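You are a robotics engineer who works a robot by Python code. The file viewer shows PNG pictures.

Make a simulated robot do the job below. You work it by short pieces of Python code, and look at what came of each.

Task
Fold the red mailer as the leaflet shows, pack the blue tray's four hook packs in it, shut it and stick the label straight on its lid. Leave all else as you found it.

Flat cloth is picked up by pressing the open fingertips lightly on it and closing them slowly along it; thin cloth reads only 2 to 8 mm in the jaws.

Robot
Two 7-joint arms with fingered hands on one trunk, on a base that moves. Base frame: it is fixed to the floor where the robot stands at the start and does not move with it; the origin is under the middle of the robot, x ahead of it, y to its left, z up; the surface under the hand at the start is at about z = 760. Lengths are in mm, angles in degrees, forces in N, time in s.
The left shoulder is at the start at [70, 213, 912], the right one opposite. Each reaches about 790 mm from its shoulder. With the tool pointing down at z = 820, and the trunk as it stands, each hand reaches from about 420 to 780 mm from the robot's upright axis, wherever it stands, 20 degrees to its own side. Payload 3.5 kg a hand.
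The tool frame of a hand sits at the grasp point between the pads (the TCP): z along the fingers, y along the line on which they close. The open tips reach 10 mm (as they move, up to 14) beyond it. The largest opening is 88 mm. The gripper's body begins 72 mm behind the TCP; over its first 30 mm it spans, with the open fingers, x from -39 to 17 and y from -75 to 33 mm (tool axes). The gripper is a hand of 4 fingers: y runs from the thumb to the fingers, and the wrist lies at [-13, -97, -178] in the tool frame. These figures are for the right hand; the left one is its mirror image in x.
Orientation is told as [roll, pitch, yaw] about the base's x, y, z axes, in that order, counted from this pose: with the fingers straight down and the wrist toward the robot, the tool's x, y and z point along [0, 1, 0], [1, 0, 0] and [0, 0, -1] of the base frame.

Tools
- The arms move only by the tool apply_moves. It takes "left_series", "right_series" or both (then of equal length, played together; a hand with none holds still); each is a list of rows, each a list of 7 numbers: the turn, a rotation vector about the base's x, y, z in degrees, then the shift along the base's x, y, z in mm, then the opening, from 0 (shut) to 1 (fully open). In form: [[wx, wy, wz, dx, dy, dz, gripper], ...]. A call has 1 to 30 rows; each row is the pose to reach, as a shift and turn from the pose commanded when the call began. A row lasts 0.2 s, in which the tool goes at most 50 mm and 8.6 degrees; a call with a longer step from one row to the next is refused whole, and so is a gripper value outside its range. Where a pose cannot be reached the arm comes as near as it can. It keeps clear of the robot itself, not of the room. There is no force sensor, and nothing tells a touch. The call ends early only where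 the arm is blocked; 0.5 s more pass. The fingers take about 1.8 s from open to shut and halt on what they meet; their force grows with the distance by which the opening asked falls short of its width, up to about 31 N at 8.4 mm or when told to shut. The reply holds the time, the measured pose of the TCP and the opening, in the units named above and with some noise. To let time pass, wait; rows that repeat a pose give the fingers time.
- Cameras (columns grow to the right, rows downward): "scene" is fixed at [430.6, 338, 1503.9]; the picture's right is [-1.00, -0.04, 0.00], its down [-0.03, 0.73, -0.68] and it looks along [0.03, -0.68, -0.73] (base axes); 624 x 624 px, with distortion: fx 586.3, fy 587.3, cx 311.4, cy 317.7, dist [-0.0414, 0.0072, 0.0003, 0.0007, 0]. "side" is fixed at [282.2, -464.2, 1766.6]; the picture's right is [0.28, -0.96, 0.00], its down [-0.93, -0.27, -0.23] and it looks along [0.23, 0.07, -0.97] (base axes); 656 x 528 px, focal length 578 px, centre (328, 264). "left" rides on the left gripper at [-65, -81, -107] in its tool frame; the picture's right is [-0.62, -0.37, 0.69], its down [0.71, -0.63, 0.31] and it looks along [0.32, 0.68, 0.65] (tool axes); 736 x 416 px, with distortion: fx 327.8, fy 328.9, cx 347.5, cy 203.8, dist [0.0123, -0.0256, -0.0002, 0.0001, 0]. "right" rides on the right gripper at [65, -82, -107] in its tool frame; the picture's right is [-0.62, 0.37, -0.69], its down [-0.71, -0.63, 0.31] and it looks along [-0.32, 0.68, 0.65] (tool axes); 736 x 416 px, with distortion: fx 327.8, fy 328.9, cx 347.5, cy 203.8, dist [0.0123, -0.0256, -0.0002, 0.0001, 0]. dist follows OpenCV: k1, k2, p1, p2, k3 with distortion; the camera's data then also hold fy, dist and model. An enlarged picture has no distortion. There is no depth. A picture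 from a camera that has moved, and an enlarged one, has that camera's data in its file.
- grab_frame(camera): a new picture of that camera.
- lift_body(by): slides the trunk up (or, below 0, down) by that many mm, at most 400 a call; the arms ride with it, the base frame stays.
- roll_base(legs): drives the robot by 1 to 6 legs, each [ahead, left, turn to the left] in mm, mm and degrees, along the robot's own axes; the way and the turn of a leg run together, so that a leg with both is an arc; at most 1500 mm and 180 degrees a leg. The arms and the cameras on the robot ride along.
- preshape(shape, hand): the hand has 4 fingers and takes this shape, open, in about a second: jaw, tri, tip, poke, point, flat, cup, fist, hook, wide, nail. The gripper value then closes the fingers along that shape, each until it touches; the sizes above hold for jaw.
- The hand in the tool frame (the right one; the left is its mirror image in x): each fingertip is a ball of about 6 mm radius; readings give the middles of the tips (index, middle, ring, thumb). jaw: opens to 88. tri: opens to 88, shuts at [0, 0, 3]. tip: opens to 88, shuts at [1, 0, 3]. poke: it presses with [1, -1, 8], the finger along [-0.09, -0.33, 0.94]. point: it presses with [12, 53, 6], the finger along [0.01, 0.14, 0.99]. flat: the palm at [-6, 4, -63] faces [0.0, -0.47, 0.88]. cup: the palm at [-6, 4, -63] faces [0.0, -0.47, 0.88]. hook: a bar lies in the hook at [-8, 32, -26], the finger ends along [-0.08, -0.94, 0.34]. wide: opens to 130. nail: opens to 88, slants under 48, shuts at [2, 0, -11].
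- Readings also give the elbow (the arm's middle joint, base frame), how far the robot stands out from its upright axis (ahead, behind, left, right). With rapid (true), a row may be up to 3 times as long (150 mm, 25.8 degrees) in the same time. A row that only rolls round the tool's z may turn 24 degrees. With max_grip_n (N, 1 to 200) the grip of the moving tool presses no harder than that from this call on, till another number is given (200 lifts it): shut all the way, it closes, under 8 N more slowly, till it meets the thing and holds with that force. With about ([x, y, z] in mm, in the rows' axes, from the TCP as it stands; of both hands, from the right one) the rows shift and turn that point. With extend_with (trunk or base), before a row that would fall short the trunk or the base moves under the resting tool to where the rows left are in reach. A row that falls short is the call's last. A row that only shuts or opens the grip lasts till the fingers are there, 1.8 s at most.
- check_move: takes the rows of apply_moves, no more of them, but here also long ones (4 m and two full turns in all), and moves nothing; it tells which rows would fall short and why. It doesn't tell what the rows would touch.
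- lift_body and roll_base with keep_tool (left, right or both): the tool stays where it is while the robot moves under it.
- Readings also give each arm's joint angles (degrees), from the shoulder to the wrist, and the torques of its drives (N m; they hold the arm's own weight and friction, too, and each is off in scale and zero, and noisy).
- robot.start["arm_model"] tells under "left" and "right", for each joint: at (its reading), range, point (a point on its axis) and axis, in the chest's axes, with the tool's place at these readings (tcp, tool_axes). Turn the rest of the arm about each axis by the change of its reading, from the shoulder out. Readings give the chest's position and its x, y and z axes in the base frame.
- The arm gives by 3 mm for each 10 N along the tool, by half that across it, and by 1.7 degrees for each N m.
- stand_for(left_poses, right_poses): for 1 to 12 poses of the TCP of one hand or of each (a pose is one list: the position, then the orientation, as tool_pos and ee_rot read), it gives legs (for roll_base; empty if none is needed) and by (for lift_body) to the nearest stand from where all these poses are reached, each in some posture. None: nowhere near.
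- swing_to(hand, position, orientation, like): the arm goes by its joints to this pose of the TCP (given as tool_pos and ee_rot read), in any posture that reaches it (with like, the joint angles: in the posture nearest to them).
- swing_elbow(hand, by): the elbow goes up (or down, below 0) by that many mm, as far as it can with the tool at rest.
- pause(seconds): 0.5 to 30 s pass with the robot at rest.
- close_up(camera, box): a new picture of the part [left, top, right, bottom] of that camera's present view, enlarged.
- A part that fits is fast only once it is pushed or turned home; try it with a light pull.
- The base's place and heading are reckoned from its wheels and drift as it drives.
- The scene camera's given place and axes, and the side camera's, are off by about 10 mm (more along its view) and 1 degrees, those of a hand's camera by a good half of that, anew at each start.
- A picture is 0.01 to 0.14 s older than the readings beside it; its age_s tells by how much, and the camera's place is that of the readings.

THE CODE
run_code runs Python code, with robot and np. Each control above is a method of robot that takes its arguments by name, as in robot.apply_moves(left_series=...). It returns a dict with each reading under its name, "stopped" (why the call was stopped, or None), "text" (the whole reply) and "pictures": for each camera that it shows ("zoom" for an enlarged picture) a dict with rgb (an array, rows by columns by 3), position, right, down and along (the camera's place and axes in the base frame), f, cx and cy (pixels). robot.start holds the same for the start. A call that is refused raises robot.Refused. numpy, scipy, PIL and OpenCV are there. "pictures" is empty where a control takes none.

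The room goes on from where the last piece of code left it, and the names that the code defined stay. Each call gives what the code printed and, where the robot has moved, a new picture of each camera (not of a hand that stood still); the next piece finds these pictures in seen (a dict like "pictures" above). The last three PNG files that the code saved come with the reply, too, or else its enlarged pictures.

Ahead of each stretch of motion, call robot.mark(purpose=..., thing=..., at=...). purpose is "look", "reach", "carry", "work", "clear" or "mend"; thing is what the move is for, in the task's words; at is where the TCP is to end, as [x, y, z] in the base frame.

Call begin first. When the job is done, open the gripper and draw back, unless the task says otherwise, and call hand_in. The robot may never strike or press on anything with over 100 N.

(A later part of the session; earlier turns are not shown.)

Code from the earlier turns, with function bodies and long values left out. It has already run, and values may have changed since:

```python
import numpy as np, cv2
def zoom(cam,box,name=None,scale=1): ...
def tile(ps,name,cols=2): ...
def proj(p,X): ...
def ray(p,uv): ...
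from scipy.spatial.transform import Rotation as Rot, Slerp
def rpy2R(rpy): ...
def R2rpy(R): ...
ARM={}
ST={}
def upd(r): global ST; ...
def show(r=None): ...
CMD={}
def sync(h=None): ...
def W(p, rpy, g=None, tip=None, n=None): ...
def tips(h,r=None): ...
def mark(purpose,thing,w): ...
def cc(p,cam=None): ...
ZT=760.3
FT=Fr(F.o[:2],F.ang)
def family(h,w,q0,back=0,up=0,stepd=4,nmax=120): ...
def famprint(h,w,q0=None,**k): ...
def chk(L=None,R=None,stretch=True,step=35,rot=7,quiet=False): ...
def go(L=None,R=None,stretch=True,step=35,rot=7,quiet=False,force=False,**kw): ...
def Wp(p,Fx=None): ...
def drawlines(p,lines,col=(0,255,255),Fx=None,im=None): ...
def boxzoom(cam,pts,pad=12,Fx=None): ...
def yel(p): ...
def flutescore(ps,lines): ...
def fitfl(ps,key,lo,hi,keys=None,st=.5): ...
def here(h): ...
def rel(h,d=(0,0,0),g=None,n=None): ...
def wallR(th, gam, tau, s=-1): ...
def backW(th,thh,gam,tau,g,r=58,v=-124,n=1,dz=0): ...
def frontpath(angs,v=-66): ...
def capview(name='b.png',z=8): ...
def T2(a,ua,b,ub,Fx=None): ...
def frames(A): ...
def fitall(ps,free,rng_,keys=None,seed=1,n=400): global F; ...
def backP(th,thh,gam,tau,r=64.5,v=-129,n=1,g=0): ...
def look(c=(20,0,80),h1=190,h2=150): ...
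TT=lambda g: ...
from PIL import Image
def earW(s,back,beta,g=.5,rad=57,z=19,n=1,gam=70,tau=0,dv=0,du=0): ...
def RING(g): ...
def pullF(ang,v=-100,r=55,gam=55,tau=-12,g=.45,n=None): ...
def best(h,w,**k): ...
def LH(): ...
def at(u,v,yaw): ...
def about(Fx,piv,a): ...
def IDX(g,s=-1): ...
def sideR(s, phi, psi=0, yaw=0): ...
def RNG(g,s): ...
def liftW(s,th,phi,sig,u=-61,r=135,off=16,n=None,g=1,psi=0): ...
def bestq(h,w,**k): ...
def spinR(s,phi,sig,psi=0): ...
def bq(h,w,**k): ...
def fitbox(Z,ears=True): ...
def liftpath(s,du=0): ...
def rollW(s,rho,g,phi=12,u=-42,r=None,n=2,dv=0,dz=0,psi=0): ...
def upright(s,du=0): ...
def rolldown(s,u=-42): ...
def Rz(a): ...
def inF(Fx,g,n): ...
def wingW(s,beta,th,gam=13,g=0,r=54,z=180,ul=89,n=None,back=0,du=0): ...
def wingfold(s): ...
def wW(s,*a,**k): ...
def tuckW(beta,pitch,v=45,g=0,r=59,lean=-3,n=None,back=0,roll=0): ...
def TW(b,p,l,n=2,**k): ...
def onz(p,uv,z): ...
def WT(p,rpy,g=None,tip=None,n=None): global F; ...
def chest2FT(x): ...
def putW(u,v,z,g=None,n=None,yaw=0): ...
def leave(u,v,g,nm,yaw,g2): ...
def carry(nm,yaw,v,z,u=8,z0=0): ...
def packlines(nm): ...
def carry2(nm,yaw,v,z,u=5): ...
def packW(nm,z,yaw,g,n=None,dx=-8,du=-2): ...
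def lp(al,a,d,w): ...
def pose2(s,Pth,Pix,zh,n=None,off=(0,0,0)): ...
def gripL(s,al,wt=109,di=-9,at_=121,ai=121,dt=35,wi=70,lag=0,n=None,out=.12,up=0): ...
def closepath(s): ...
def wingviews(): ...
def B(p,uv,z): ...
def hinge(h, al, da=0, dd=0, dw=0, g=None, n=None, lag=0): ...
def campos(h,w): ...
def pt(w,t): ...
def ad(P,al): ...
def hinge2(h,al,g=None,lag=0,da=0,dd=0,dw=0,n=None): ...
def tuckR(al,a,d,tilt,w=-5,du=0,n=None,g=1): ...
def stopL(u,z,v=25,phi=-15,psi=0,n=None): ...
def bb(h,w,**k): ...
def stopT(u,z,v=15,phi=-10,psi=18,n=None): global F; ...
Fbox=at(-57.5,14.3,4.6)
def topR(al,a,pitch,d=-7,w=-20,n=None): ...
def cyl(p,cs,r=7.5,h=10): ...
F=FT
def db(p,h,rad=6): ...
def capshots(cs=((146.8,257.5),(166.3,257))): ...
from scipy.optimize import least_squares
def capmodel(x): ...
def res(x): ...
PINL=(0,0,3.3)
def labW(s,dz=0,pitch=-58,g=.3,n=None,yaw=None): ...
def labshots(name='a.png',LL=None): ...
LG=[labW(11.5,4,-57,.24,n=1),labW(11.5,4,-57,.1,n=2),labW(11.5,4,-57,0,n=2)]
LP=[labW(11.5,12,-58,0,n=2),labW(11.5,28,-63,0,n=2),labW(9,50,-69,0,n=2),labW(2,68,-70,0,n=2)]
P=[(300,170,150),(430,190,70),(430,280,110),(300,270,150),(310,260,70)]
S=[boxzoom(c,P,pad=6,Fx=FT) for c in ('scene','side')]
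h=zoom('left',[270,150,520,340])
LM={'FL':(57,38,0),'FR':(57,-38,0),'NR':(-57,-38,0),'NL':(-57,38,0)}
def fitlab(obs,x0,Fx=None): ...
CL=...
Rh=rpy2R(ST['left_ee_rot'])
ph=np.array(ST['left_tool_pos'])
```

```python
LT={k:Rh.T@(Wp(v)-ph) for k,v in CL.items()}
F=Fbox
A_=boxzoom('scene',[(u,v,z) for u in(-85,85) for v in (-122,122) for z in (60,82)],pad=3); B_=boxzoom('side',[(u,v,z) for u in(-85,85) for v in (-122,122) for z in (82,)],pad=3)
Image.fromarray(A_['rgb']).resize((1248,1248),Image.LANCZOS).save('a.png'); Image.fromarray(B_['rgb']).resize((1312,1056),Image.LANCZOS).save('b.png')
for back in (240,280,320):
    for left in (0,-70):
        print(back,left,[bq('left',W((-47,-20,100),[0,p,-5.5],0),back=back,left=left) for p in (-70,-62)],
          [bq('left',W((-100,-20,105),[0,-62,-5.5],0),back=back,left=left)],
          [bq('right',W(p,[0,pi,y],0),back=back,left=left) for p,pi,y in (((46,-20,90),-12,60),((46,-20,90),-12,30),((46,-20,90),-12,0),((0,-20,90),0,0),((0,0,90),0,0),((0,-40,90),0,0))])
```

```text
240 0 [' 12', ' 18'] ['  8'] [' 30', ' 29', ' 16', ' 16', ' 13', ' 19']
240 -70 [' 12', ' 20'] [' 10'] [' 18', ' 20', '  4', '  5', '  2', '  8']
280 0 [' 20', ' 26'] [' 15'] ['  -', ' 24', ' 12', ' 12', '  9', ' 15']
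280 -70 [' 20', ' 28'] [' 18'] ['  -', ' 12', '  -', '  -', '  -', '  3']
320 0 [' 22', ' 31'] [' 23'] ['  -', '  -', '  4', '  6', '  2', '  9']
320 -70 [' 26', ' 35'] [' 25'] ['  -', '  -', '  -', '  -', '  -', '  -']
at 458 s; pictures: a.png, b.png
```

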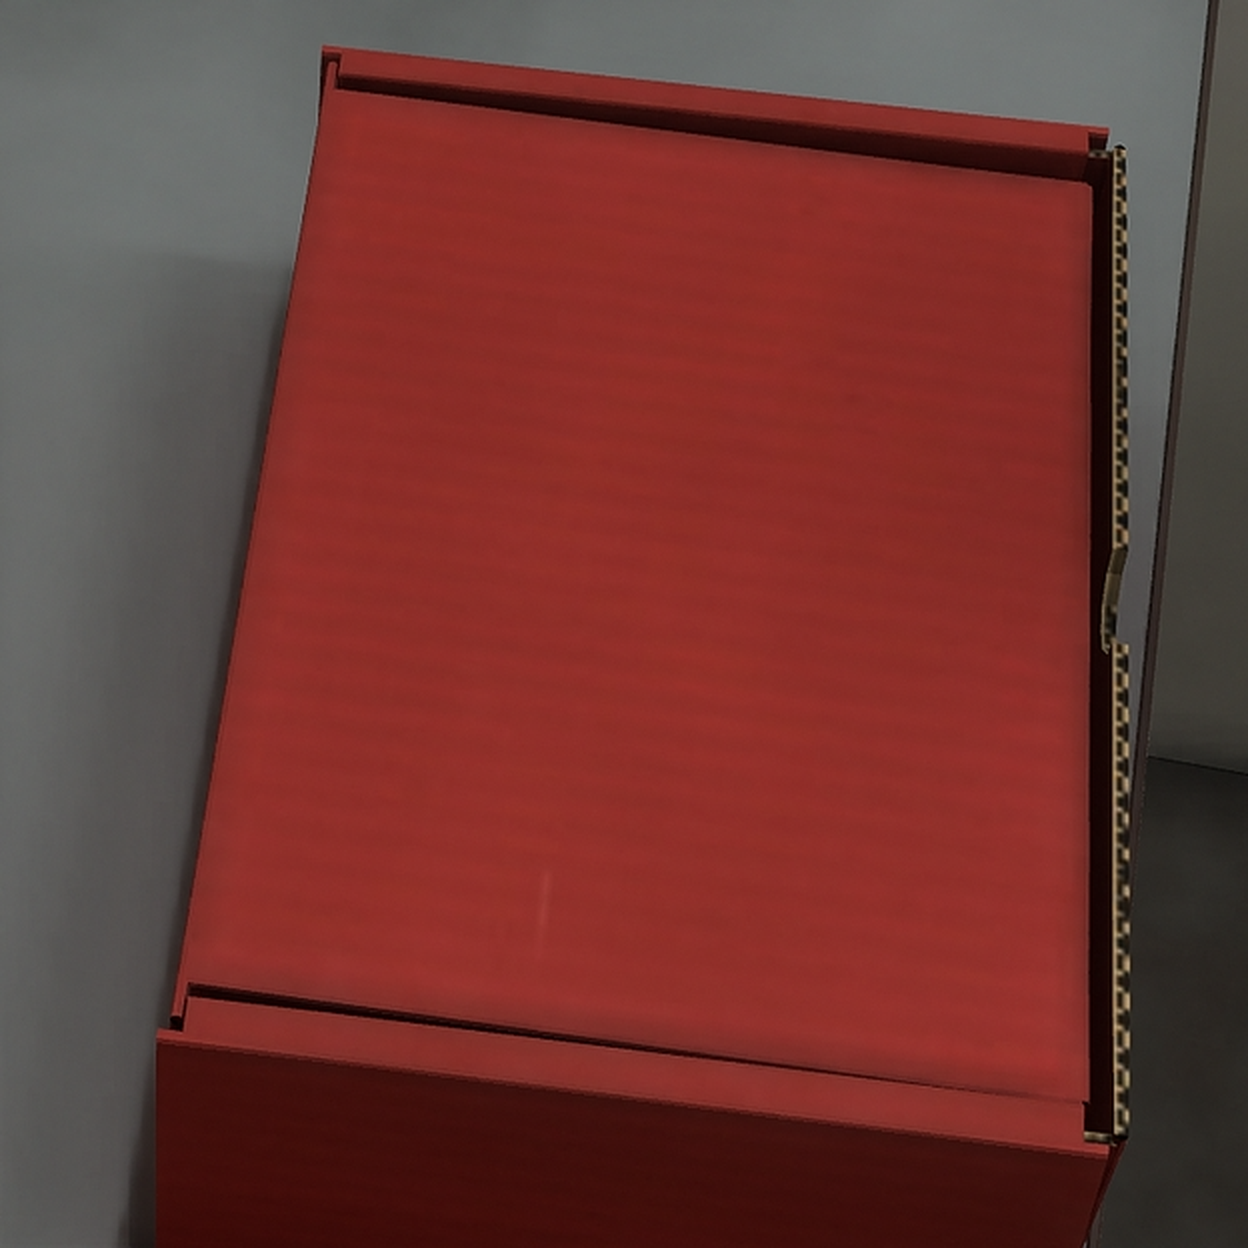

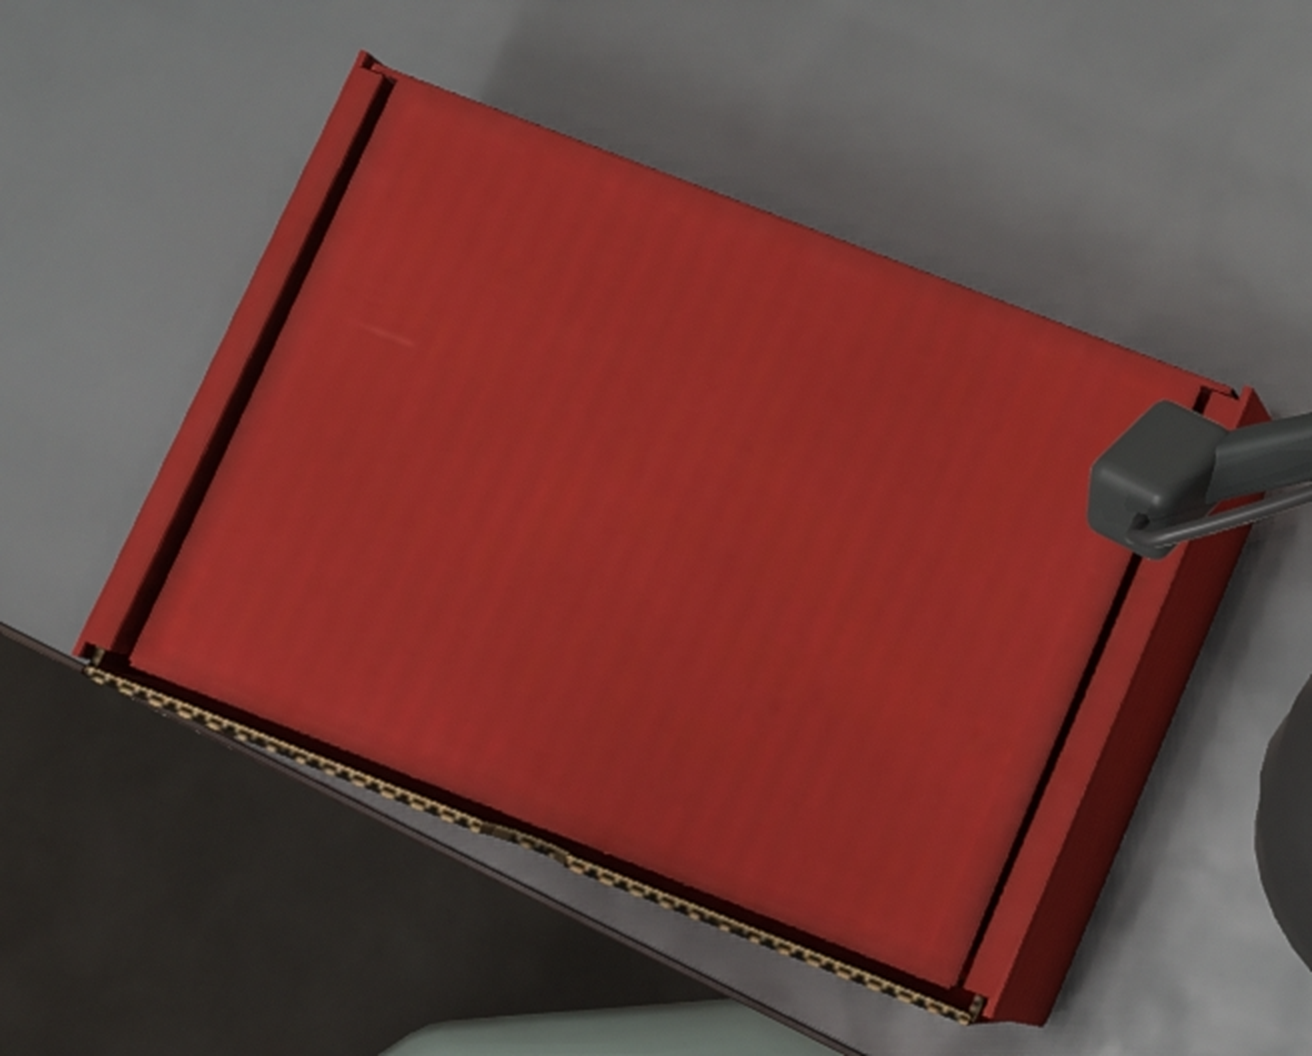

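```python
def TT2(a,b,Fx): return T2(A_,np.array(a)/2,B_,np.array(b)/2,Fx)
pts={'lid BR':((338,89),(1199,387)),'lid FR':((1090,184),(954,988)),'lid FL':((1088,1102),(130,663)),'lid BL':((190,983),(396,80)),
     'rim FR':((1089,142),(968,990)),'rim FL':((1084,1104),(112,651)),'rim BL':((189,996),(382,73)),'rim BR':((341,71),(1211,391))}
Q={}
for k,(a,b) in pts.items():
    Q[k],e=TT2(a,b,FT); print(k,Q[k],e)
cen=np.mean([Q[k] for k in Q if 'rim' in k],0)
e1=(Q['rim BL']+Q['rim BR']-Q['rim FL']-Q['rim FR']); e2=(Q['lid BL']+Q['lid FL']-Q['lid BR']-Q['lid FR'])
print(cen,np.degrees(np.arctan2(e1[1],e1[0])),np.degrees(np.arctan2(-e2[0],e2[1])))
```

```text
lid BR [ 26.  -87.1  79.6] [0.1 0.1]
lid FR [-126.7 -100.3   74.5] [0.1 0.1]
lid FL [-144.5  114.2   75. ] [0.2 0.2]
lid BL [  8.9 127.7  79.4] [0.1 0.1]
rim FR [-125.2 -104.8   81.8] [0. 0.]
rim FL [-143.5  117.7   79.6] [0.1 0.1]
rim BL [  8.5 131.1  80.8] [0.4 0.4]
rim BR [ 26.1 -90.6  81.4] [0.1 0.1]
[-58.525  13.35   80.9  ] 5.199538671345006 4.647647308582826
at 458 s; pictures: none, as the robot has not moved
```

```python
F=Fbox=at(-58.7,13.5,4.75)
def lidz(u): return 77.5+.032*u
q=cc(S[2])
def onx(uv,x):
    d=Rh.T@ray(q,np.array(uv,float))[0]; o=Rh.T@(q['position']-ph); t=(x-o[0])/d[0]; return (o+t*d).round(1),t*np.linalg.norm(d)
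for nm,uv,x in (('IP disc',(258,278),-7),('MCP',(140,335),0),('tip',(278,268),0),('low link',(225,352),-3),('low MCP',(140,398),-4),('low IP',(272,315),-3)): print(nm,onx(uv,x),q['f'])
LUp=[WT((290,200,200),[0,-68,1],0,tip=PINL)]
mark('carry','label',W((-47,-20,130),[0,-62,-5.5]))
go(LUp,None,quiet=True)
r=upd(robot.roll_base(legs=[[-270,0,0]])); print(r['stopped'],r['robot x, y, heading'],[l for l in r['text'].split('\n') if l.split(':')[0] not in robot.start])
sync(); show(); print(tips('left').round(1)); print(tips('right').round(1))
P=np.array([F.l(np.array(ST['left_tool_pos'])+rpy2R(ST['left_ee_rot'])@LT[k])-[0,0,ZT] for k in ('FL','FR','NR','NL','FL')])
S2=[boxzoom(c,P,pad=8) for c in ('scene','side')]; ZR=[boxzoom(c,tips('right'),pad=12) for c in ('scene','side')]
tile([drawlines(p,[P]) for p in S2]+[db(p,'right') for p in ZR],'a.png')
```

```text
IP disc (array([ -7. , -13.4, -14.2]), np.float64(133.3336921436473)) 720.1
MCP (array([  0. , -23.6, -39. ]), np.float64(115.64193152642946)) 720.1
tip (array([ 0. , -1.2,  4.3]), np.float64(156.22223249663097)) 720.1
low link (array([ -3. , -27.4, -25.5]), np.float64(120.53384004101801)) 720.1
low MCP (array([ -4. , -37.4, -46.1]), np.float64(102.10088616157829)) 720.1
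low IP (array([ -3. , -17.8,  -9.4]), np.float64(136.479140271374)) 720.1
None [-286.9, -80.6, -9.6] []
left F [ 96.  180.9 200.8] [  0.6 -68.1  -3.9] w 3.0 tri q [86.1, 41.7, 84.2, 87.5, -32.9, 44.3, -109.6]
right F [-124.6 -170.6  165.8] [ 0.1 -4.6 10. ] w 87.0 jaw q [140.7, 40.8, 59.3, 104.8, 55.9, -5.8, -38.5]
t 461.2 stopped None
[[101.5 173.6 205.6]
 [100.5 188.6 205.2]
 [ 44.8 204.3 217.9]
 [ 95.7 180.5 196.7]]
[[ -78.8 -157.3  166.7]
 [ -71.9 -170.6  166.7]
 [ -71.6 -184.4  169.8]
 [-173.4 -179.5  160.8]]
at 461 s; pictures: scene, right, left, side, a.png
```

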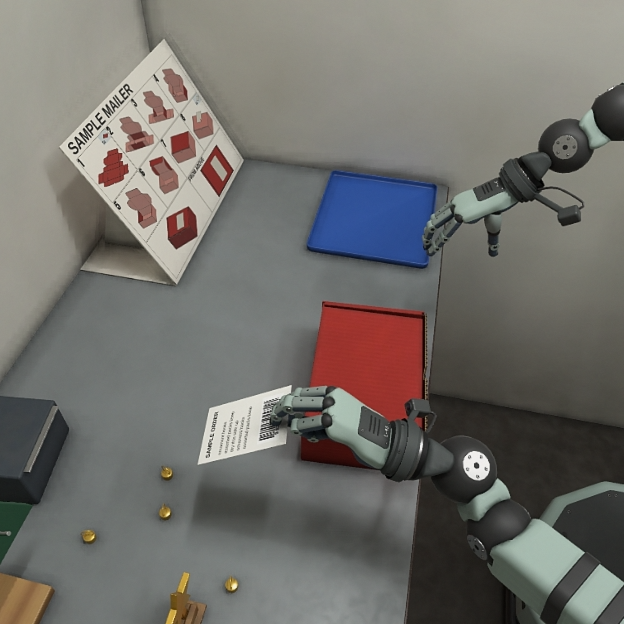

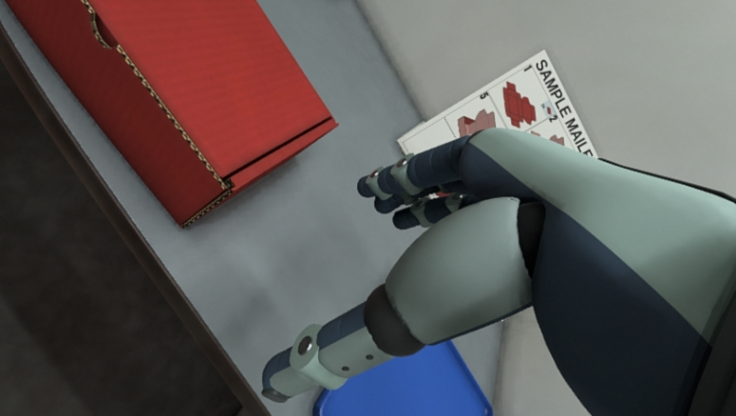

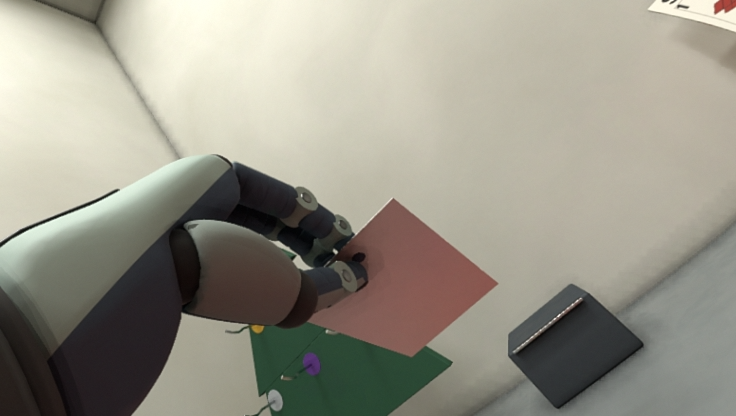

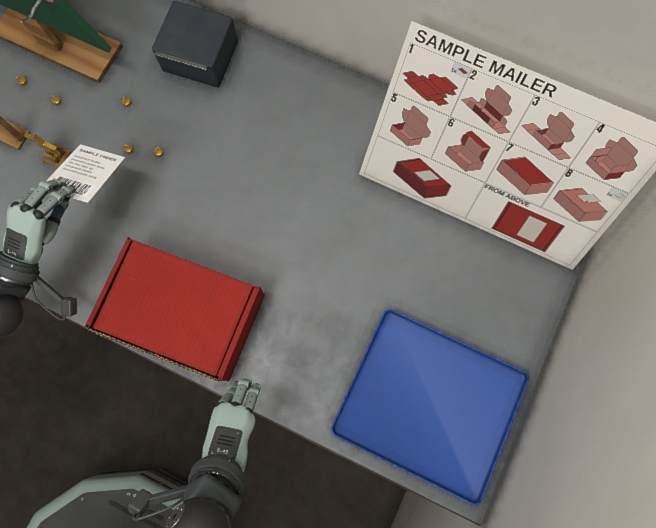

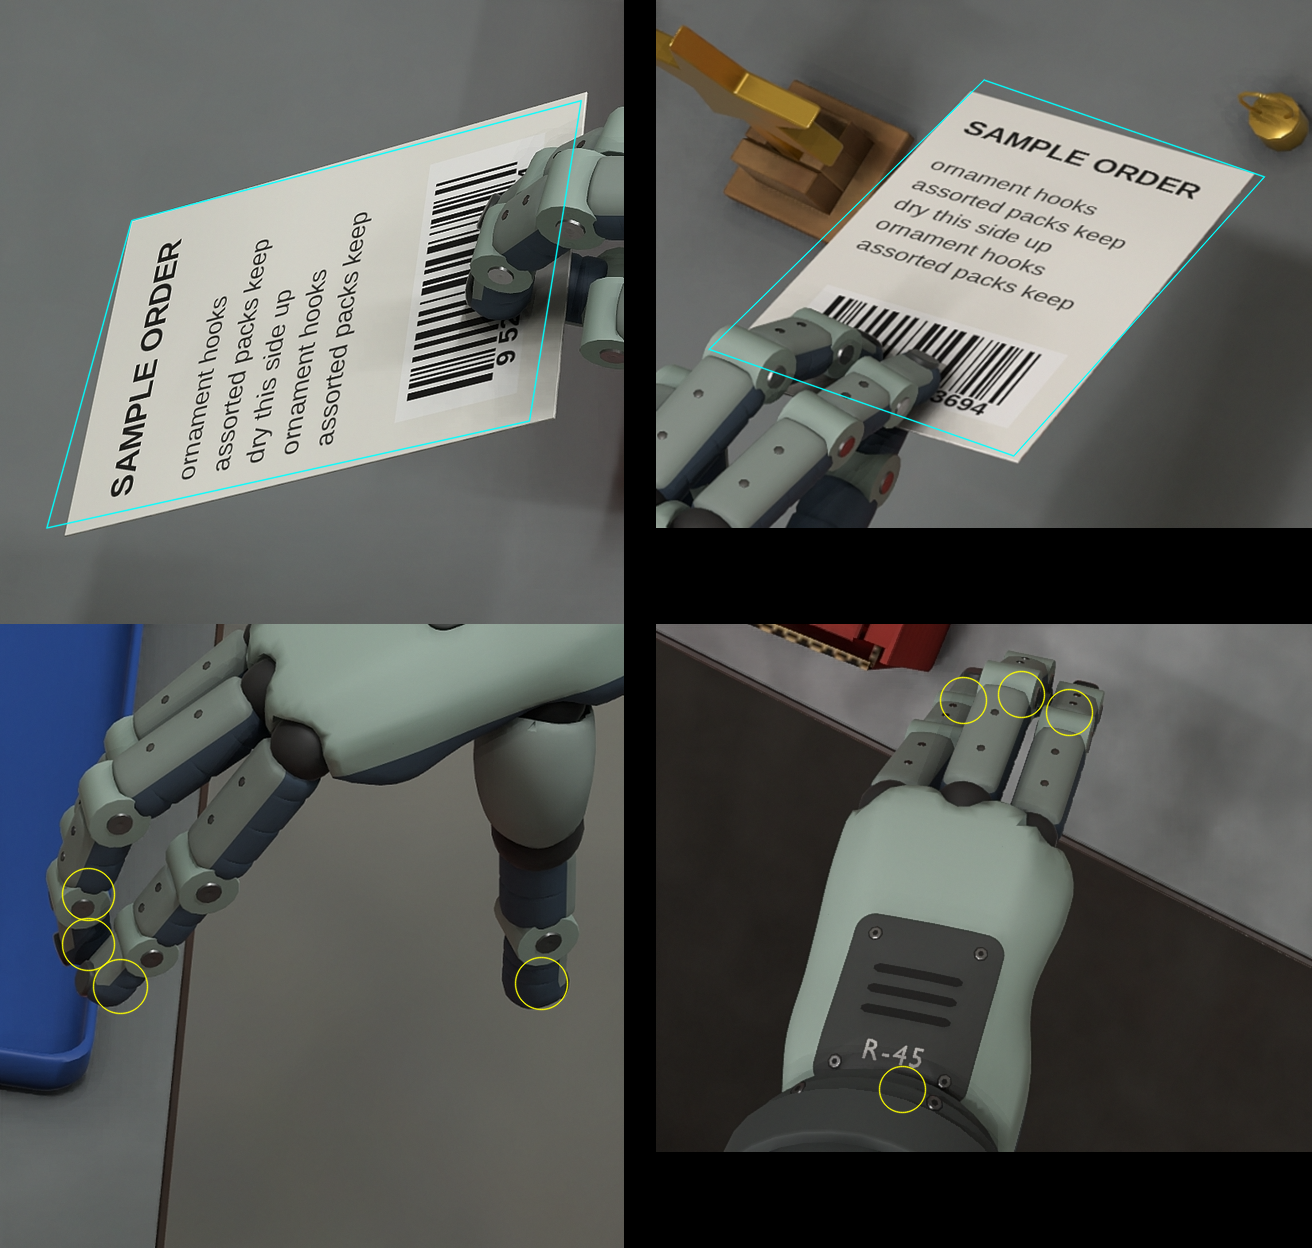

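```python
xl,CL=fitlab([(S2[0],{'NR':(587,92),'FR':(132,220),'FL':(64,535),'NL':(555,418)}),(S2[1],{'FL':(314,93),'FR':(598,172),'NR':(362,462)})],[140,185,178,0,30,4])
def grasp(xl):
    # label pose in the commanded tool frame
    p,R,_=CMD['left']; Rl=F.R@Rot.from_euler('xyz',xl[3:],degrees=True).as_matrix(); return R.T@(Wp(xl[:3])-p),R.T@Rl
GP_,GR_=grasp(xl); print(GP_.round(1),Rot.from_matrix(GR_).as_euler('xyz',degrees=True).round(1))
def layW(tilt,h,n=None,du=0,dv=0):
    # label with its far edge h over its place, tilted by tilt
    Rl=Rot.from_euler('y',tilt,degrees=True).as_matrix(); Rt=Rl@GR_.T
    far=GP_+GR_@np.array([57,0,0.])
    return W((57+du,-20+dv,lidz(57)+h),Rt,0,tip=far,n=n)
for t,h in ((28,40),(24,12),(22,0)):
    w=layW(t,h); print(t,h,pt(w,(0,0,0)),R2rpy(F.R.T@w['R']).round(1),campos('left',w),bq('left',w))
LV=[layW(28,55,dv=60),layW(26,12)]
print(chk(LV,None))
```

```text
label [135.7 183.1 178.    0.5  29.    4.5] res [ 0.6 -0.3 -1.2  0.6  0.5  0.5  0.8 -0.3  0.9 -1.5  0.7  0.8 -0.8 -0.4]
[ 4.5 -6.4 45.2] [-46.  -80.  -47.1]
28 40 [-33.5 -19.1 168.2] [ -0.3 -69.2  -7.4] [-170.  -66.  131.]  26
24 12 [-36.7 -19.1 133.7] [  1.5 -73.1  -9.1] [-170.  -66.   87.]  19
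22 0 [-38.1 -19.1 118.4] [  2.7 -75.1 -10.2] [-170.  -66.   67.]  17
9 rows: every row is in reach
True
at 461 s; pictures: scene, side
```

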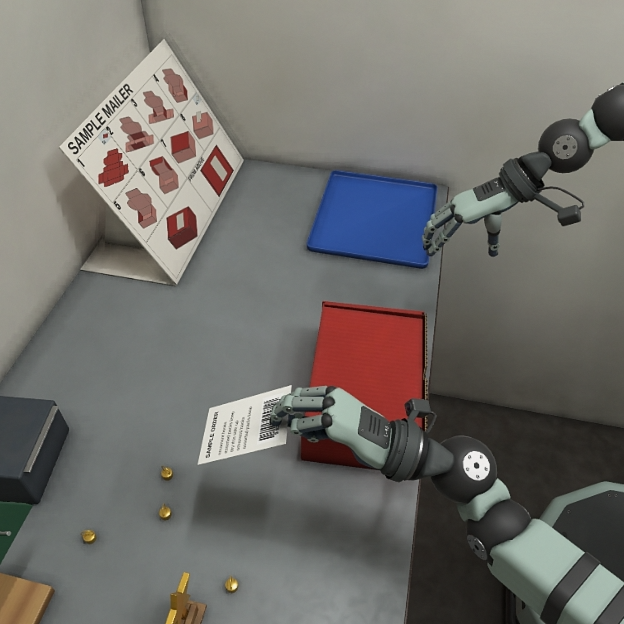

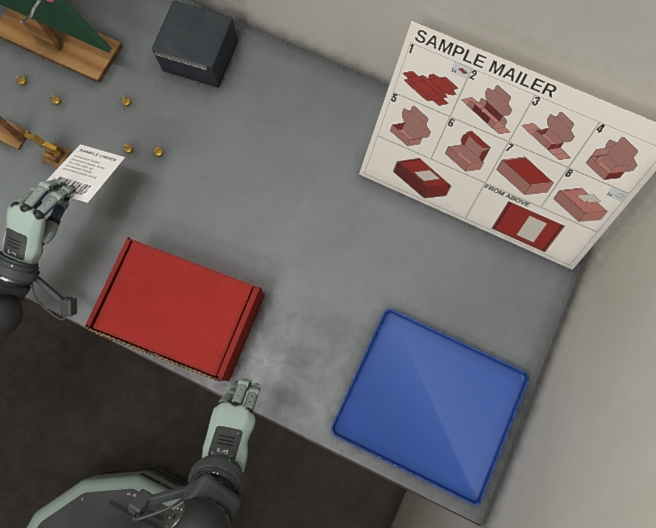

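```python
PINT=np.array([0,1,2.])
def layW(tilt,h,dl=0,n=None,du=0,dv=0,dyaw=0):
    # far edge h over its place; the label tilted by tilt and turned by dl in the pinch
    Qx=Rot.from_euler('x',-dl,degrees=True).as_matrix()
    Rl=Rz(dyaw)@Rot.from_euler('y',tilt,degrees=True).as_matrix(); Rt=Rl@(Qx@GR_).T
    far=PINT+Qx@(GP_+GR_@np.array([57,0,0.])-PINT)
    w=W((57+du,-20+dv,lidz(57)+h),Rt,0,tip=far,n=n); w['tip']=PINT; return w
for t,h,dl in ((28,12,0),(28,0,0),(19,0,11),(10,0,22)):
    w=layW(t,h,dl); print(t,h,pt(w,(0,0,0)),R2rpy(F.R.T@w['R']).round(1),campos('left',w),bq('left',w))
LV=[layW(28,58,dv=90,du=30),layW(28,28,dv=10,n=3),layW(28,12,n=2)]
mark('carry','label',LV[-1])
go(LV,None)
def labview(name='a.png',w=None,dl=0):
    p,R,_=CMD['left']; Qx=Rot.from_euler('x',-dl,degrees=True).as_matrix()
    P=np.array([F.l(p+R@(PINT+Qx@(GP_+GR_@np.array(LM[k],float)-PINT)))-[0,0,ZT] for k in ('FL','FR','NR','NL','FL')])
    S=[boxzoom(c,P,pad=6) for c in ('scene','side')]
    tile([drawlines(p,[P]) for p in S],name); return S
S2=labview()
```

```text
28 12 [-33.5 -19.1 140.2] [ -0.3 -69.2  -7.4] [-170.  -66.  103.]  24
28 0 [-33.5 -19.1 128.2] [ -0.3 -69.2  -7.4] [-170.  -66.   91.]  23
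19 0 [-40.1 -19.1 113.8] [  2.8 -67.1 -10.2] [-178.  -66.   80.]  23
10 0 [-44.3 -19.1  98.6] [  5.3 -64.9 -12.2] [-183.  -66.   68.]  23
left F [-34.5 -18.3 142. ] [  0.1 -69.   -7.8] w 3.7 tri q [68.6, 10.8, 84.7, 93.4, -82.2, 50.7, -164.5]
right F [-125.5 -171.8  165.2] [ 0.1 -4.6  9.9] w 87.0 jaw q [140.8, 40.7, 59.4, 104.6, 56.0, -6.0, -38.5]
t 464.4 stopped None
err {'left': ([-1.1, 0.8, 1.8], 0.2)}
at 464 s; pictures: scene, left, side, a.png
```

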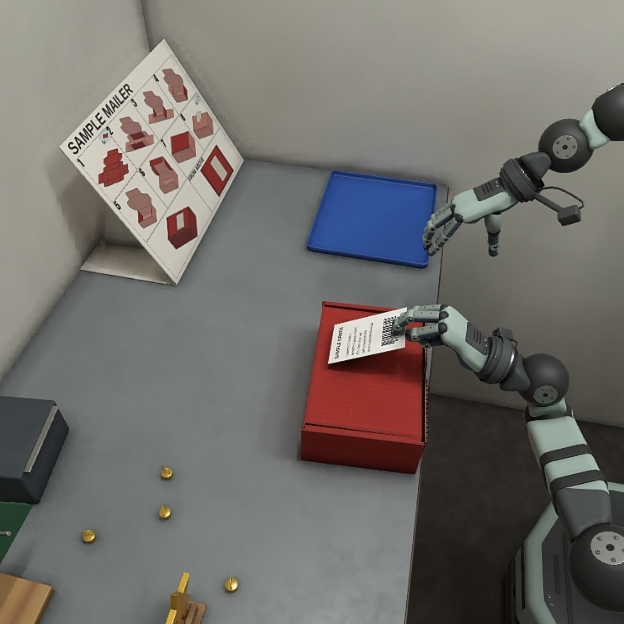

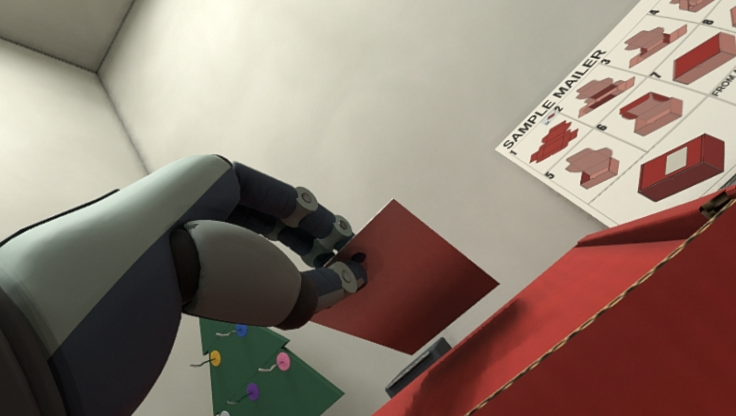

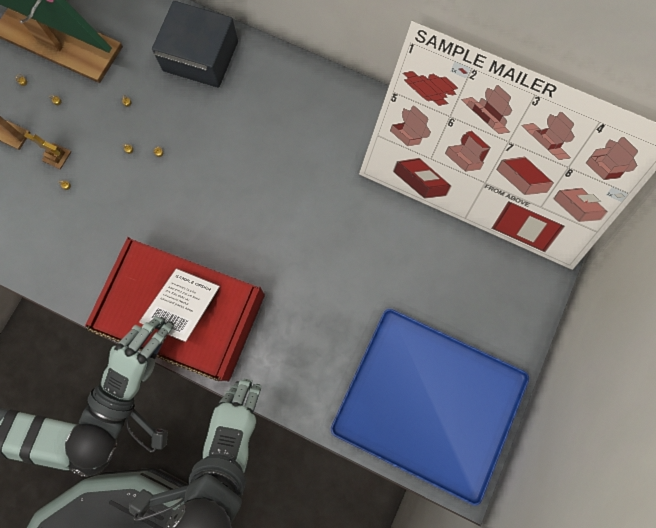

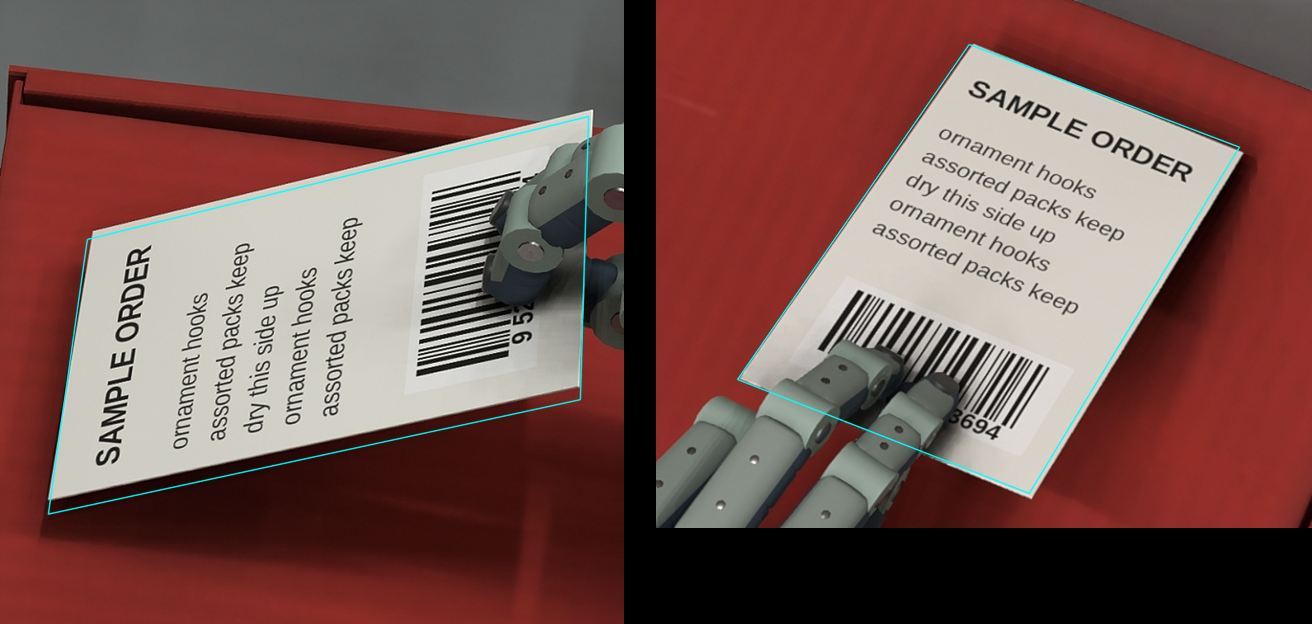

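```python
xl,CL=fitlab([(S2[0],{'NR':(593,110),'FR':(93,231),'FL':(52,499),'NL':(580,387)}),(S2[1],{'FL':(317,44),'FR':(587,153),'NR':(376,498),'NL':(85,378)})],[5,-20,118,0,28,0])
print({k:v.round(1) for k,v in CL.items()})
GP_,GR_=grasp(xl)
LY=[layW(27,4,0,n=2),layW(26,0,0.5,n=1),layW(19,0,10,n=2),layW(10.3,0,22,n=3)]
for w in LY: print(pt(w,(0,0,0)),R2rpy(F.R.T@w['R']).round(1))
w=LY[-1]; OUT=[dict(w,g=.08,n=2),dict(w,p=w['p']+F.R@np.array([-22,0,1.]),g=.1,n=3),dict(w,p=w['p']+F.R@np.array([-50,10,12.]),g=.2,n=2)]
print(chk(LY+OUT,None)); print(ARM['left']['rng'])
def dabR(u,v,dz,yaw=30,pitch=-8,n=None,g=0): return W((u,v,lidz(u)+6+dz),[0,pitch,yaw],g,tip=(-9,6,3),n=n)
RP=[W((0,-110,160),[0,-8,25],.3),dabR(45,-20,30,n=3),dabR(45,-20,2,n=3)]
print(chk(LY,[rel('right',n=8)]+RP,stretch=False))
```

```text
label [  6.2 -21.6 119.4   1.2  28.1  -0.3] res [ 0.5 -0.8 -0.   0.4 -3.   1.3  0.6 -0.8  0.7  0.7  0.7 -0.1 -0.4  0.5
 -1.3  1.1]
{'FL': array([57.1, 16.1, 93.3]), 'FR': array([ 55.9, -59.9,  91.8]), 'NR': array([-44.6, -59.4, 145.6]), 'NL': array([-43.5,  16.6, 147. ])}
[-33.9 -17.6 129.1] [ -3.1 -70.4  -3.9]
[-34.7 -17.6 123.5] [ -2.8 -70.9  -4.2]
[-39.5 -17.6 112.4] [ -0.2 -68.4  -6.7]
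[-43.4 -17.6  97.9] [  2.3 -65.   -8.9]
15 rows: left hand would fall short: row 13, 14, 15 (row 13: joint 5, 7 at its end (1 is at the shoulder); short by 10.0 mm and 0.0 degrees; another posture of the arm reaches the last pose; with extend_with the robot looks for a place from which the rows are in reach)
False
[[ -66.  170.]
 [ -23.  147.]
 [-147.  147.]
 [   2.  144.]
 [ -84.   84.]
 [-115.  115.]
 [-172.  172.]]
18 rows: every row is in reach
True
at 464 s; pictures: scene, side
```

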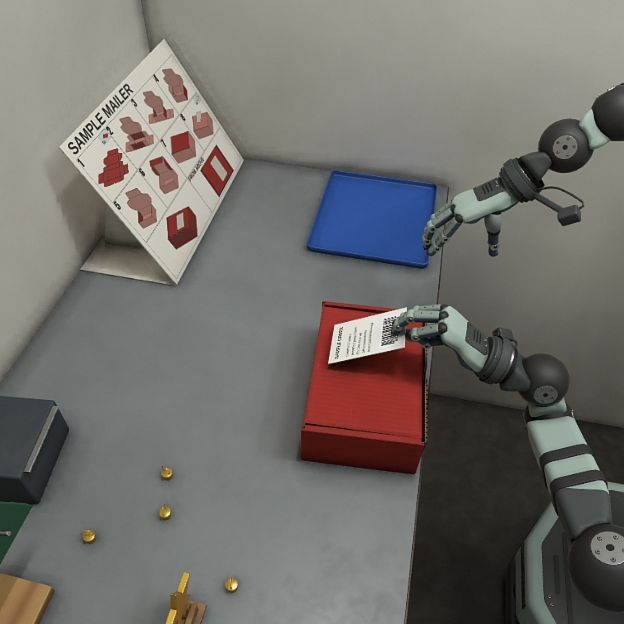

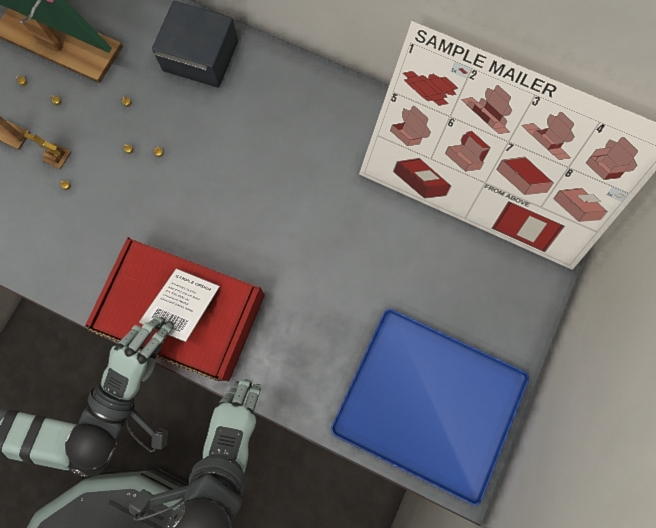

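```python
print('elbow now',(np.array(ST['chest axes'])@(np.array(ST['left_elbow'])-ST['chest position'])).round())
for w in (dict(p=CMD['left'][0],R=CMD['left'][1]),LY[-1],OUT[1],OUT[2]):
    famprint('left',w); print()
```

```text
elbow now [ 341.  242. -110.]
   4 [ 109.   -3.   29.   92.  -80.   92. -107.] elbow [354. 184.  72.] j5 [ 431.   77. -108.]
   13 [110.  -2.  30.  94. -71.  92. -99.] elbow [352. 190.  80.] j5 [428.  79. -99.]
   22 [112.  -1.  31.  96. -62.  91. -92.] elbow [351. 196.  86.] j5 [425.  80. -90.]
   23 [113.   1.  33.  98. -53.  91. -85.] elbow [349. 201.  92.] j5 [422.  80. -81.]
   24 [114.   3.  37. 100. -34.  91. -70.] elbow [347. 211. 100.] j5 [417.  76. -65.]
   24 [114.   4.  39. 101. -25.  91. -63.] elbow [346. 215. 102.] j5 [414.  73. -57.]
   24 [114.   5.  44. 102.  -6.  91. -50.] elbow [346. 221. 103.] j5 [410.  64. -43.]
   24 [113.   6.  50. 101.  13.  91. -36.] elbow [347. 223.  99.] j5 [406.  52. -32.]
   24 [112.   6.  52. 101.  22.  91. -29.] elbow [348. 222.  96.] j5 [404.  44. -28.]
   24 [110.   5.  57.  99.  41.  91. -15.] elbow [351. 216.  89.] j5 [402.  28. -21.]
   23 [109.   4.  59.  98.  50.  91.  -8.] elbow [352. 212.  84.] j5 [401.  20. -19.]
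   23 [108.   3.  61.  97.  60.  91.  -1.] elbow [354. 206.  79.] j5 [401.  10. -18.]
   6 [106.   1.  64.  93.  77.  92.  14.] elbow [355. 192.  68.] j5 [401.  -8. -20.]
   1 [ 25. -15. 146. 100. -36.  17. 160.] elbow [ 210.  123. -244.] j5 [ 359.    4. -127.]
   6 [ 29. -10. 140.  99. -42.  20. 165.] elbow [ 228.  146. -240.] j5 [ 361.    4. -130.]
   2 [  59.    9.   98.   94.  -73.   42. -169.] elbow [ 323.  234. -150.] j5 [ 382.   19. -149.]
   6 [  64.   10.   91.   93.  -78.   47. -166.] elbow [ 334.  239. -128.] j5 [ 387.   23. -151.]
   2 [  70.   11.   83.   92.  -82.   52. -162.] elbow [ 344.  240. -106.] j5 [ 392.   27. -152.]

   3 [ 21. -14. 144. 100. -38.  17. 159.] elbow [ 192.  126. -255.] j5 [ 344.    1. -150.]

   1 [ 15. -17. 145. 105. -36.  16. 153.] elbow [ 164.  109. -260.] j5 [ 322.   -3. -147.]

   1 [  9. -20. 145. 113. -34.  18. 146.] elbow [ 135.   95. -263.] j5 [ 293.    2. -136.]
at 464 s; pictures: none, as the robot has not moved
```

```python
def lowbranch(w,**k):
    fam=family('left',w,ST['left_joint angles'],stepd=1.5,nmax=330,**k)
    lo=[m for m,q,p in fam if 40<q[0]<85 and q[6]<-130]; br=[m for m,q,p in fam if 70<q[0]<112 and -175<q[6]<-100 and q[4]<0]
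    return (int(max(lo)) if lo else None, int(min(br)) if br else None)
w=LY[-1]
def exitW(du,dz,dv=0,dp=0,dy=0,g=.1,n=None):
    R=F.R@Rz(dy)@Rot.from_euler('y',dp,degrees=True).as_matrix()@F.R.T@w['R']
    return dict(p=w['p']+F.R@np.array([du,dv,dz],float),R=R,g=g,n=n,tip=None)
for k in (dict(),dict(up=60),dict(up=-60),dict(back=30)):
    print(k,lowbranch(w,**k),lowbranch(exitW(-22,1),**k),lowbranch(exitW(-22,1,dp=6),**k),lowbranch(exitW(-22,1,dy=-7),**k),lowbranch(exitW(-22,1,dp=5,dy=-7),**k))
```

```text
{} (-1, -54) (-9, -41) (-8, -36) (2, -61) (9, -7)
{'up': 60} (0, -60) (-8, -54) (-5, -50) (1, -68) (5, -66)
{'up': -60} (0, -14) (-15, None) (-21, None) (6, -12) (10, 7)
{'back': 30} (12, 5) (5, -13) (7, 2) (16, 3) (21, 17)
at 464 s; pictures: none, as the robot has not moved
```

```python
for tilt,dl in ((10.3,22),(9.5,26),(9,29)):
    LY=[layW(27,4,0,n=2),layW(26,0,0.5,n=1),layW(18,0,dl*.55,n=2),layW(tilt,0,dl,n=3)]
    w=LY[-1]; print(tilt,dl,pt(w,(0,0,0)),R2rpy(F.R.T@w['R']).round(1),[lowbranch(x)[0] for x in LY],[lowbranch(exitW(-22,1,dp=dp,dy=dy))[0] for dp,dy in ((0,-4),(3,-7),(5,-10))])
    OUT=[dict(w,g=.08,n=2),exitW(-22,1,dp=3,dy=-7,n=3),exitW(-38,22,25,dp=14,dy=-18,g=.2,n=2)]
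    print(chk(LY+OUT,None))
```

```text
10.3 22 [-43.4 -17.6  97.9] [  2.3 -65.   -8.9] [-1, -1, -1, -1] [-3, 4, 16]
15 rows: every row is in reach
True
9.5 26 [-43.7 -17.6  96.6] [  2.2 -61.8  -8.8] [-1, -1, 0, 3] [-1, 9, 19]
15 rows: every row is in reach
True
9 29 [-43.8 -17.6  95.9] [  2.2 -59.3  -8.7] [-1, -1, 4, 3] [0, 11, 23]
15 rows: every row is in reach
True
at 464 s; pictures: scene, side
```

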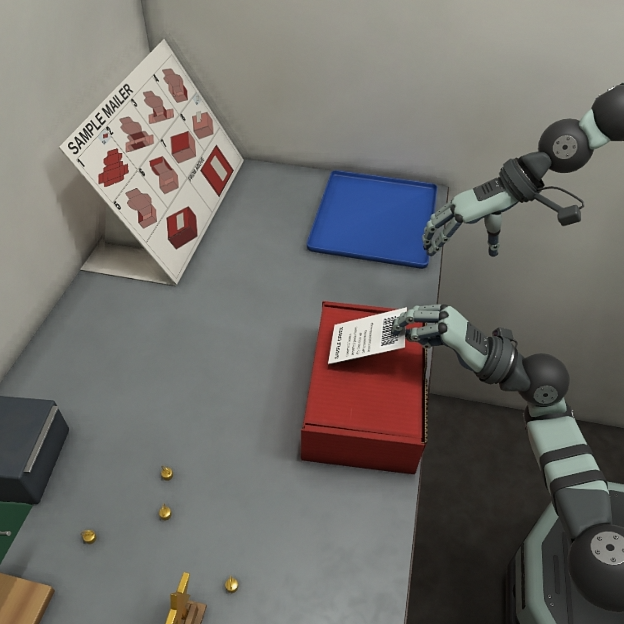

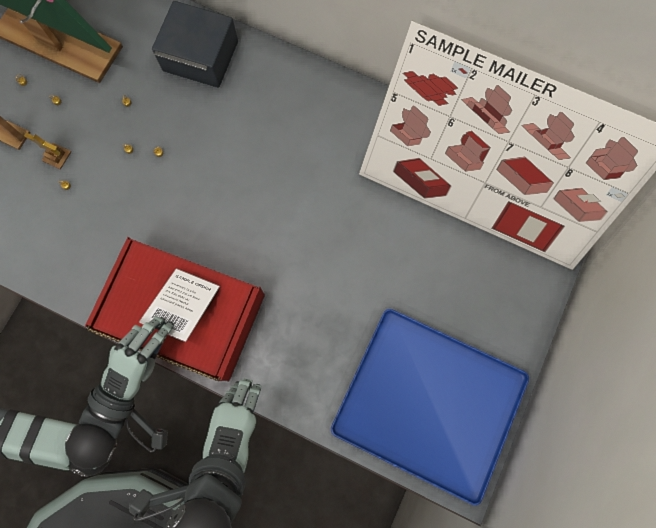

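```python
for t0 in (32,35,38):
    LY=[layW(t0,5,0,n=2),layW(t0,0,0,n=2),layW((t0+9.3)/2,0,14,n=3),layW(9.3,0,28,n=3)]
    w=LY[-1]; print(t0,[R2rpy(F.R.T@x['R']).round(0).tolist() for x in LY],[lowbranch(x)[0] for x in LY])
```

```text
32 [[-4.0, -65.0, -3.0], [-4.0, -65.0, -3.0], [-1.0, -63.0, -6.0], [2.0, -60.0, -9.0]] [6, 6, 4, 3]
35 [[-4.0, -62.0, -3.0], [-4.0, -62.0, -3.0], [-1.0, -61.0, -6.0], [2.0, -60.0, -9.0]] [8, 8, 5, 3]
38 [[-5.0, -59.0, -3.0], [-5.0, -59.0, -3.0], [-1.0, -60.0, -6.0], [2.0, -60.0, -9.0]] [13, 13, 6, 3]
at 464 s; pictures: none, as the robot has not moved
```

```python
LY=[layW(35,5,0,n=2),layW(35,0,0,n=2),layW(22,0,14,n=3),layW(9.3,0,28,n=4)]
mark('carry','label',LY[-1])
go(LY,None)
S2=labview(dl=28)
h=zoom('left',[270,170,530,350]); Image.fromarray(h['rgb']).save('b.png')
```

```text
left F [-43.1 -16.1  96.1] [  2.2 -60.3  -8.6] w 3.6 tri q [66.8, 10.5, 83.4, 94.8, -83.9, 57.9, -167.0]
right F [-125.5 -171.8  165.3] [ 0.1 -4.6  9.9] w 87.0 jaw q [140.8, 40.7, 59.4, 104.6, 56.0, -6.0, -38.5]
t 466.8 stopped None
err {'left': ([0.6, 1.5, -0.3], 0.3)}
at 467 s; pictures: scene, left, side, a.png, b.png
```

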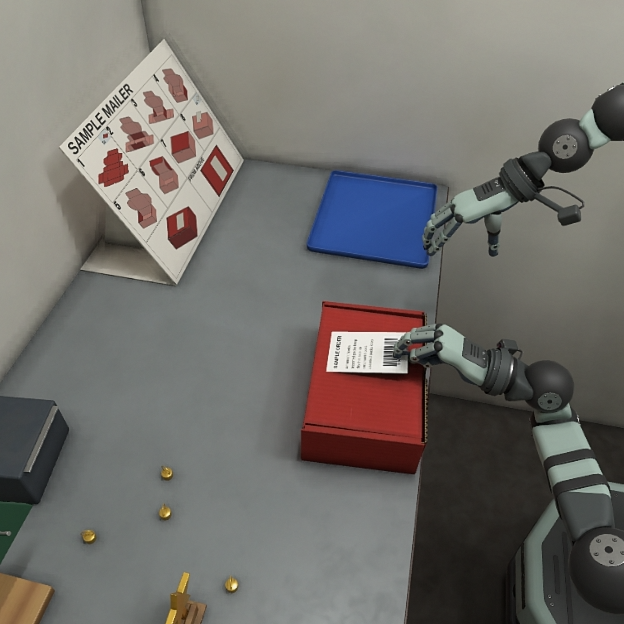

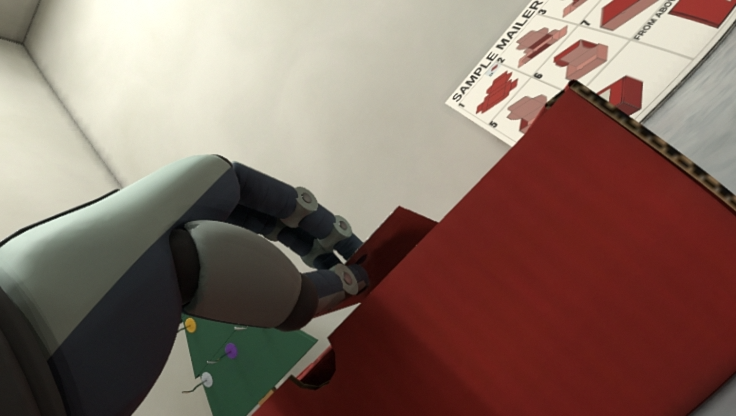

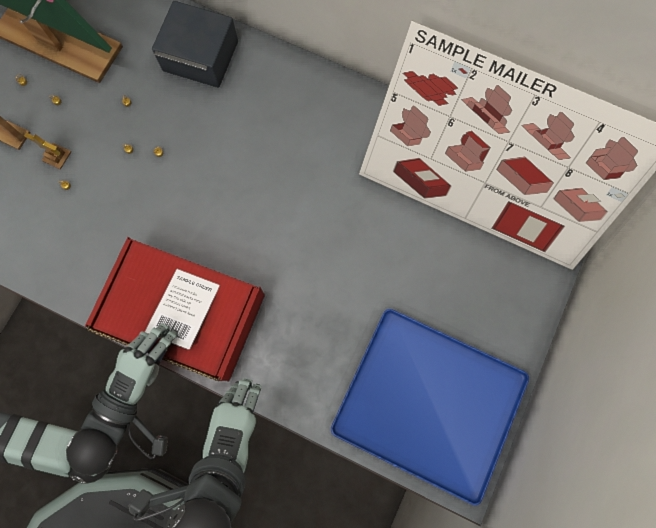

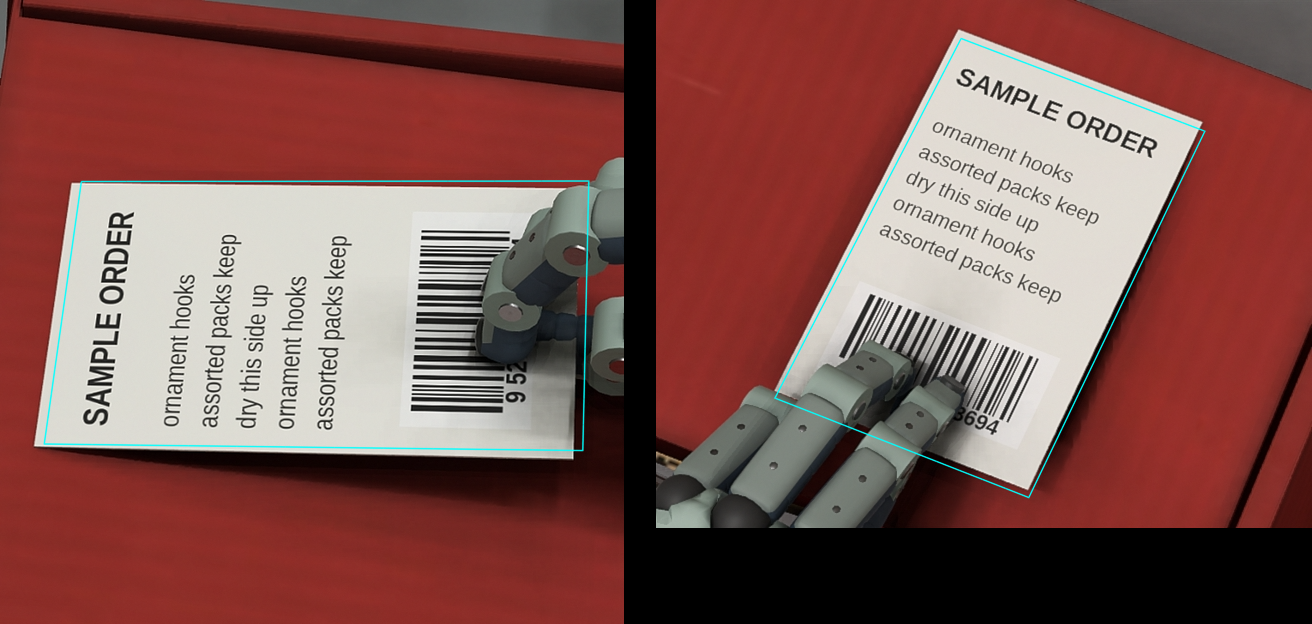

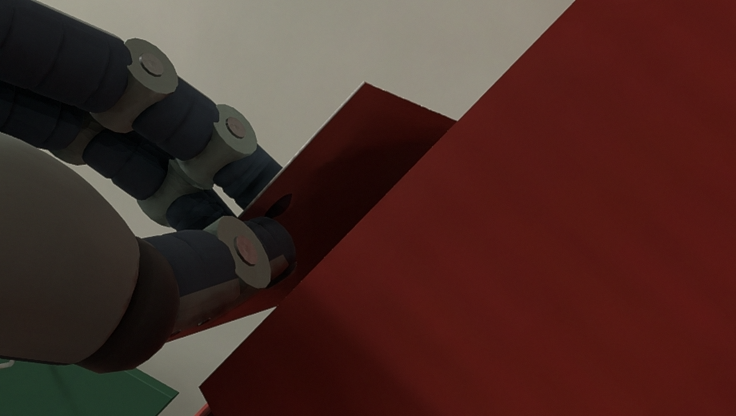

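```python
xl,CL=fitlab([(S2[0],{'FR':(72,183),'FL':(34,446),'NL':(573,458)}),(S2[1],{'FL':(302,30),'FR':(546,122),'NR':(373,489),'NL':(120,394)})],[3,-20,88,0,9,0])
print({k:v.round(1) for k,v in CL.items()})
RP=[W((-20,-120,165),[0,-8,22],.35),dabR(44,-19,34,g=0,n=4),dabR(46,-19,8,n=2)]
print(chk(None,RP))
for w_ in RP: print(pt(w_,(0,0,0)),campos('right',w_))
```

```text
label [  2.5 -18.8  87.9  -0.1   8.1   0.2] res [-1.  -0.2  0.7  0.2  1.   0.3  0.3  0.1  0.4 -0.4  0.3  1.2 -0.4 -1.8]
{'FL': array([58.8, 19.4, 79.8]), 'FR': array([ 59.1, -56.6,  79.9]), 'NR': array([-53.7, -57.1,  96. ]), 'NL': array([-54. ,  18.9,  95.9])}
10 rows: every row is in reach
True
[ -20. -120.  165.] [-133.  -95.  260.]
[ 34.  -14.4 121. ] [-81.  -6. 216.]
[ 36.  -14.4  95.1] [-79.  -6. 190.]
at 467 s; pictures: scene, side
```

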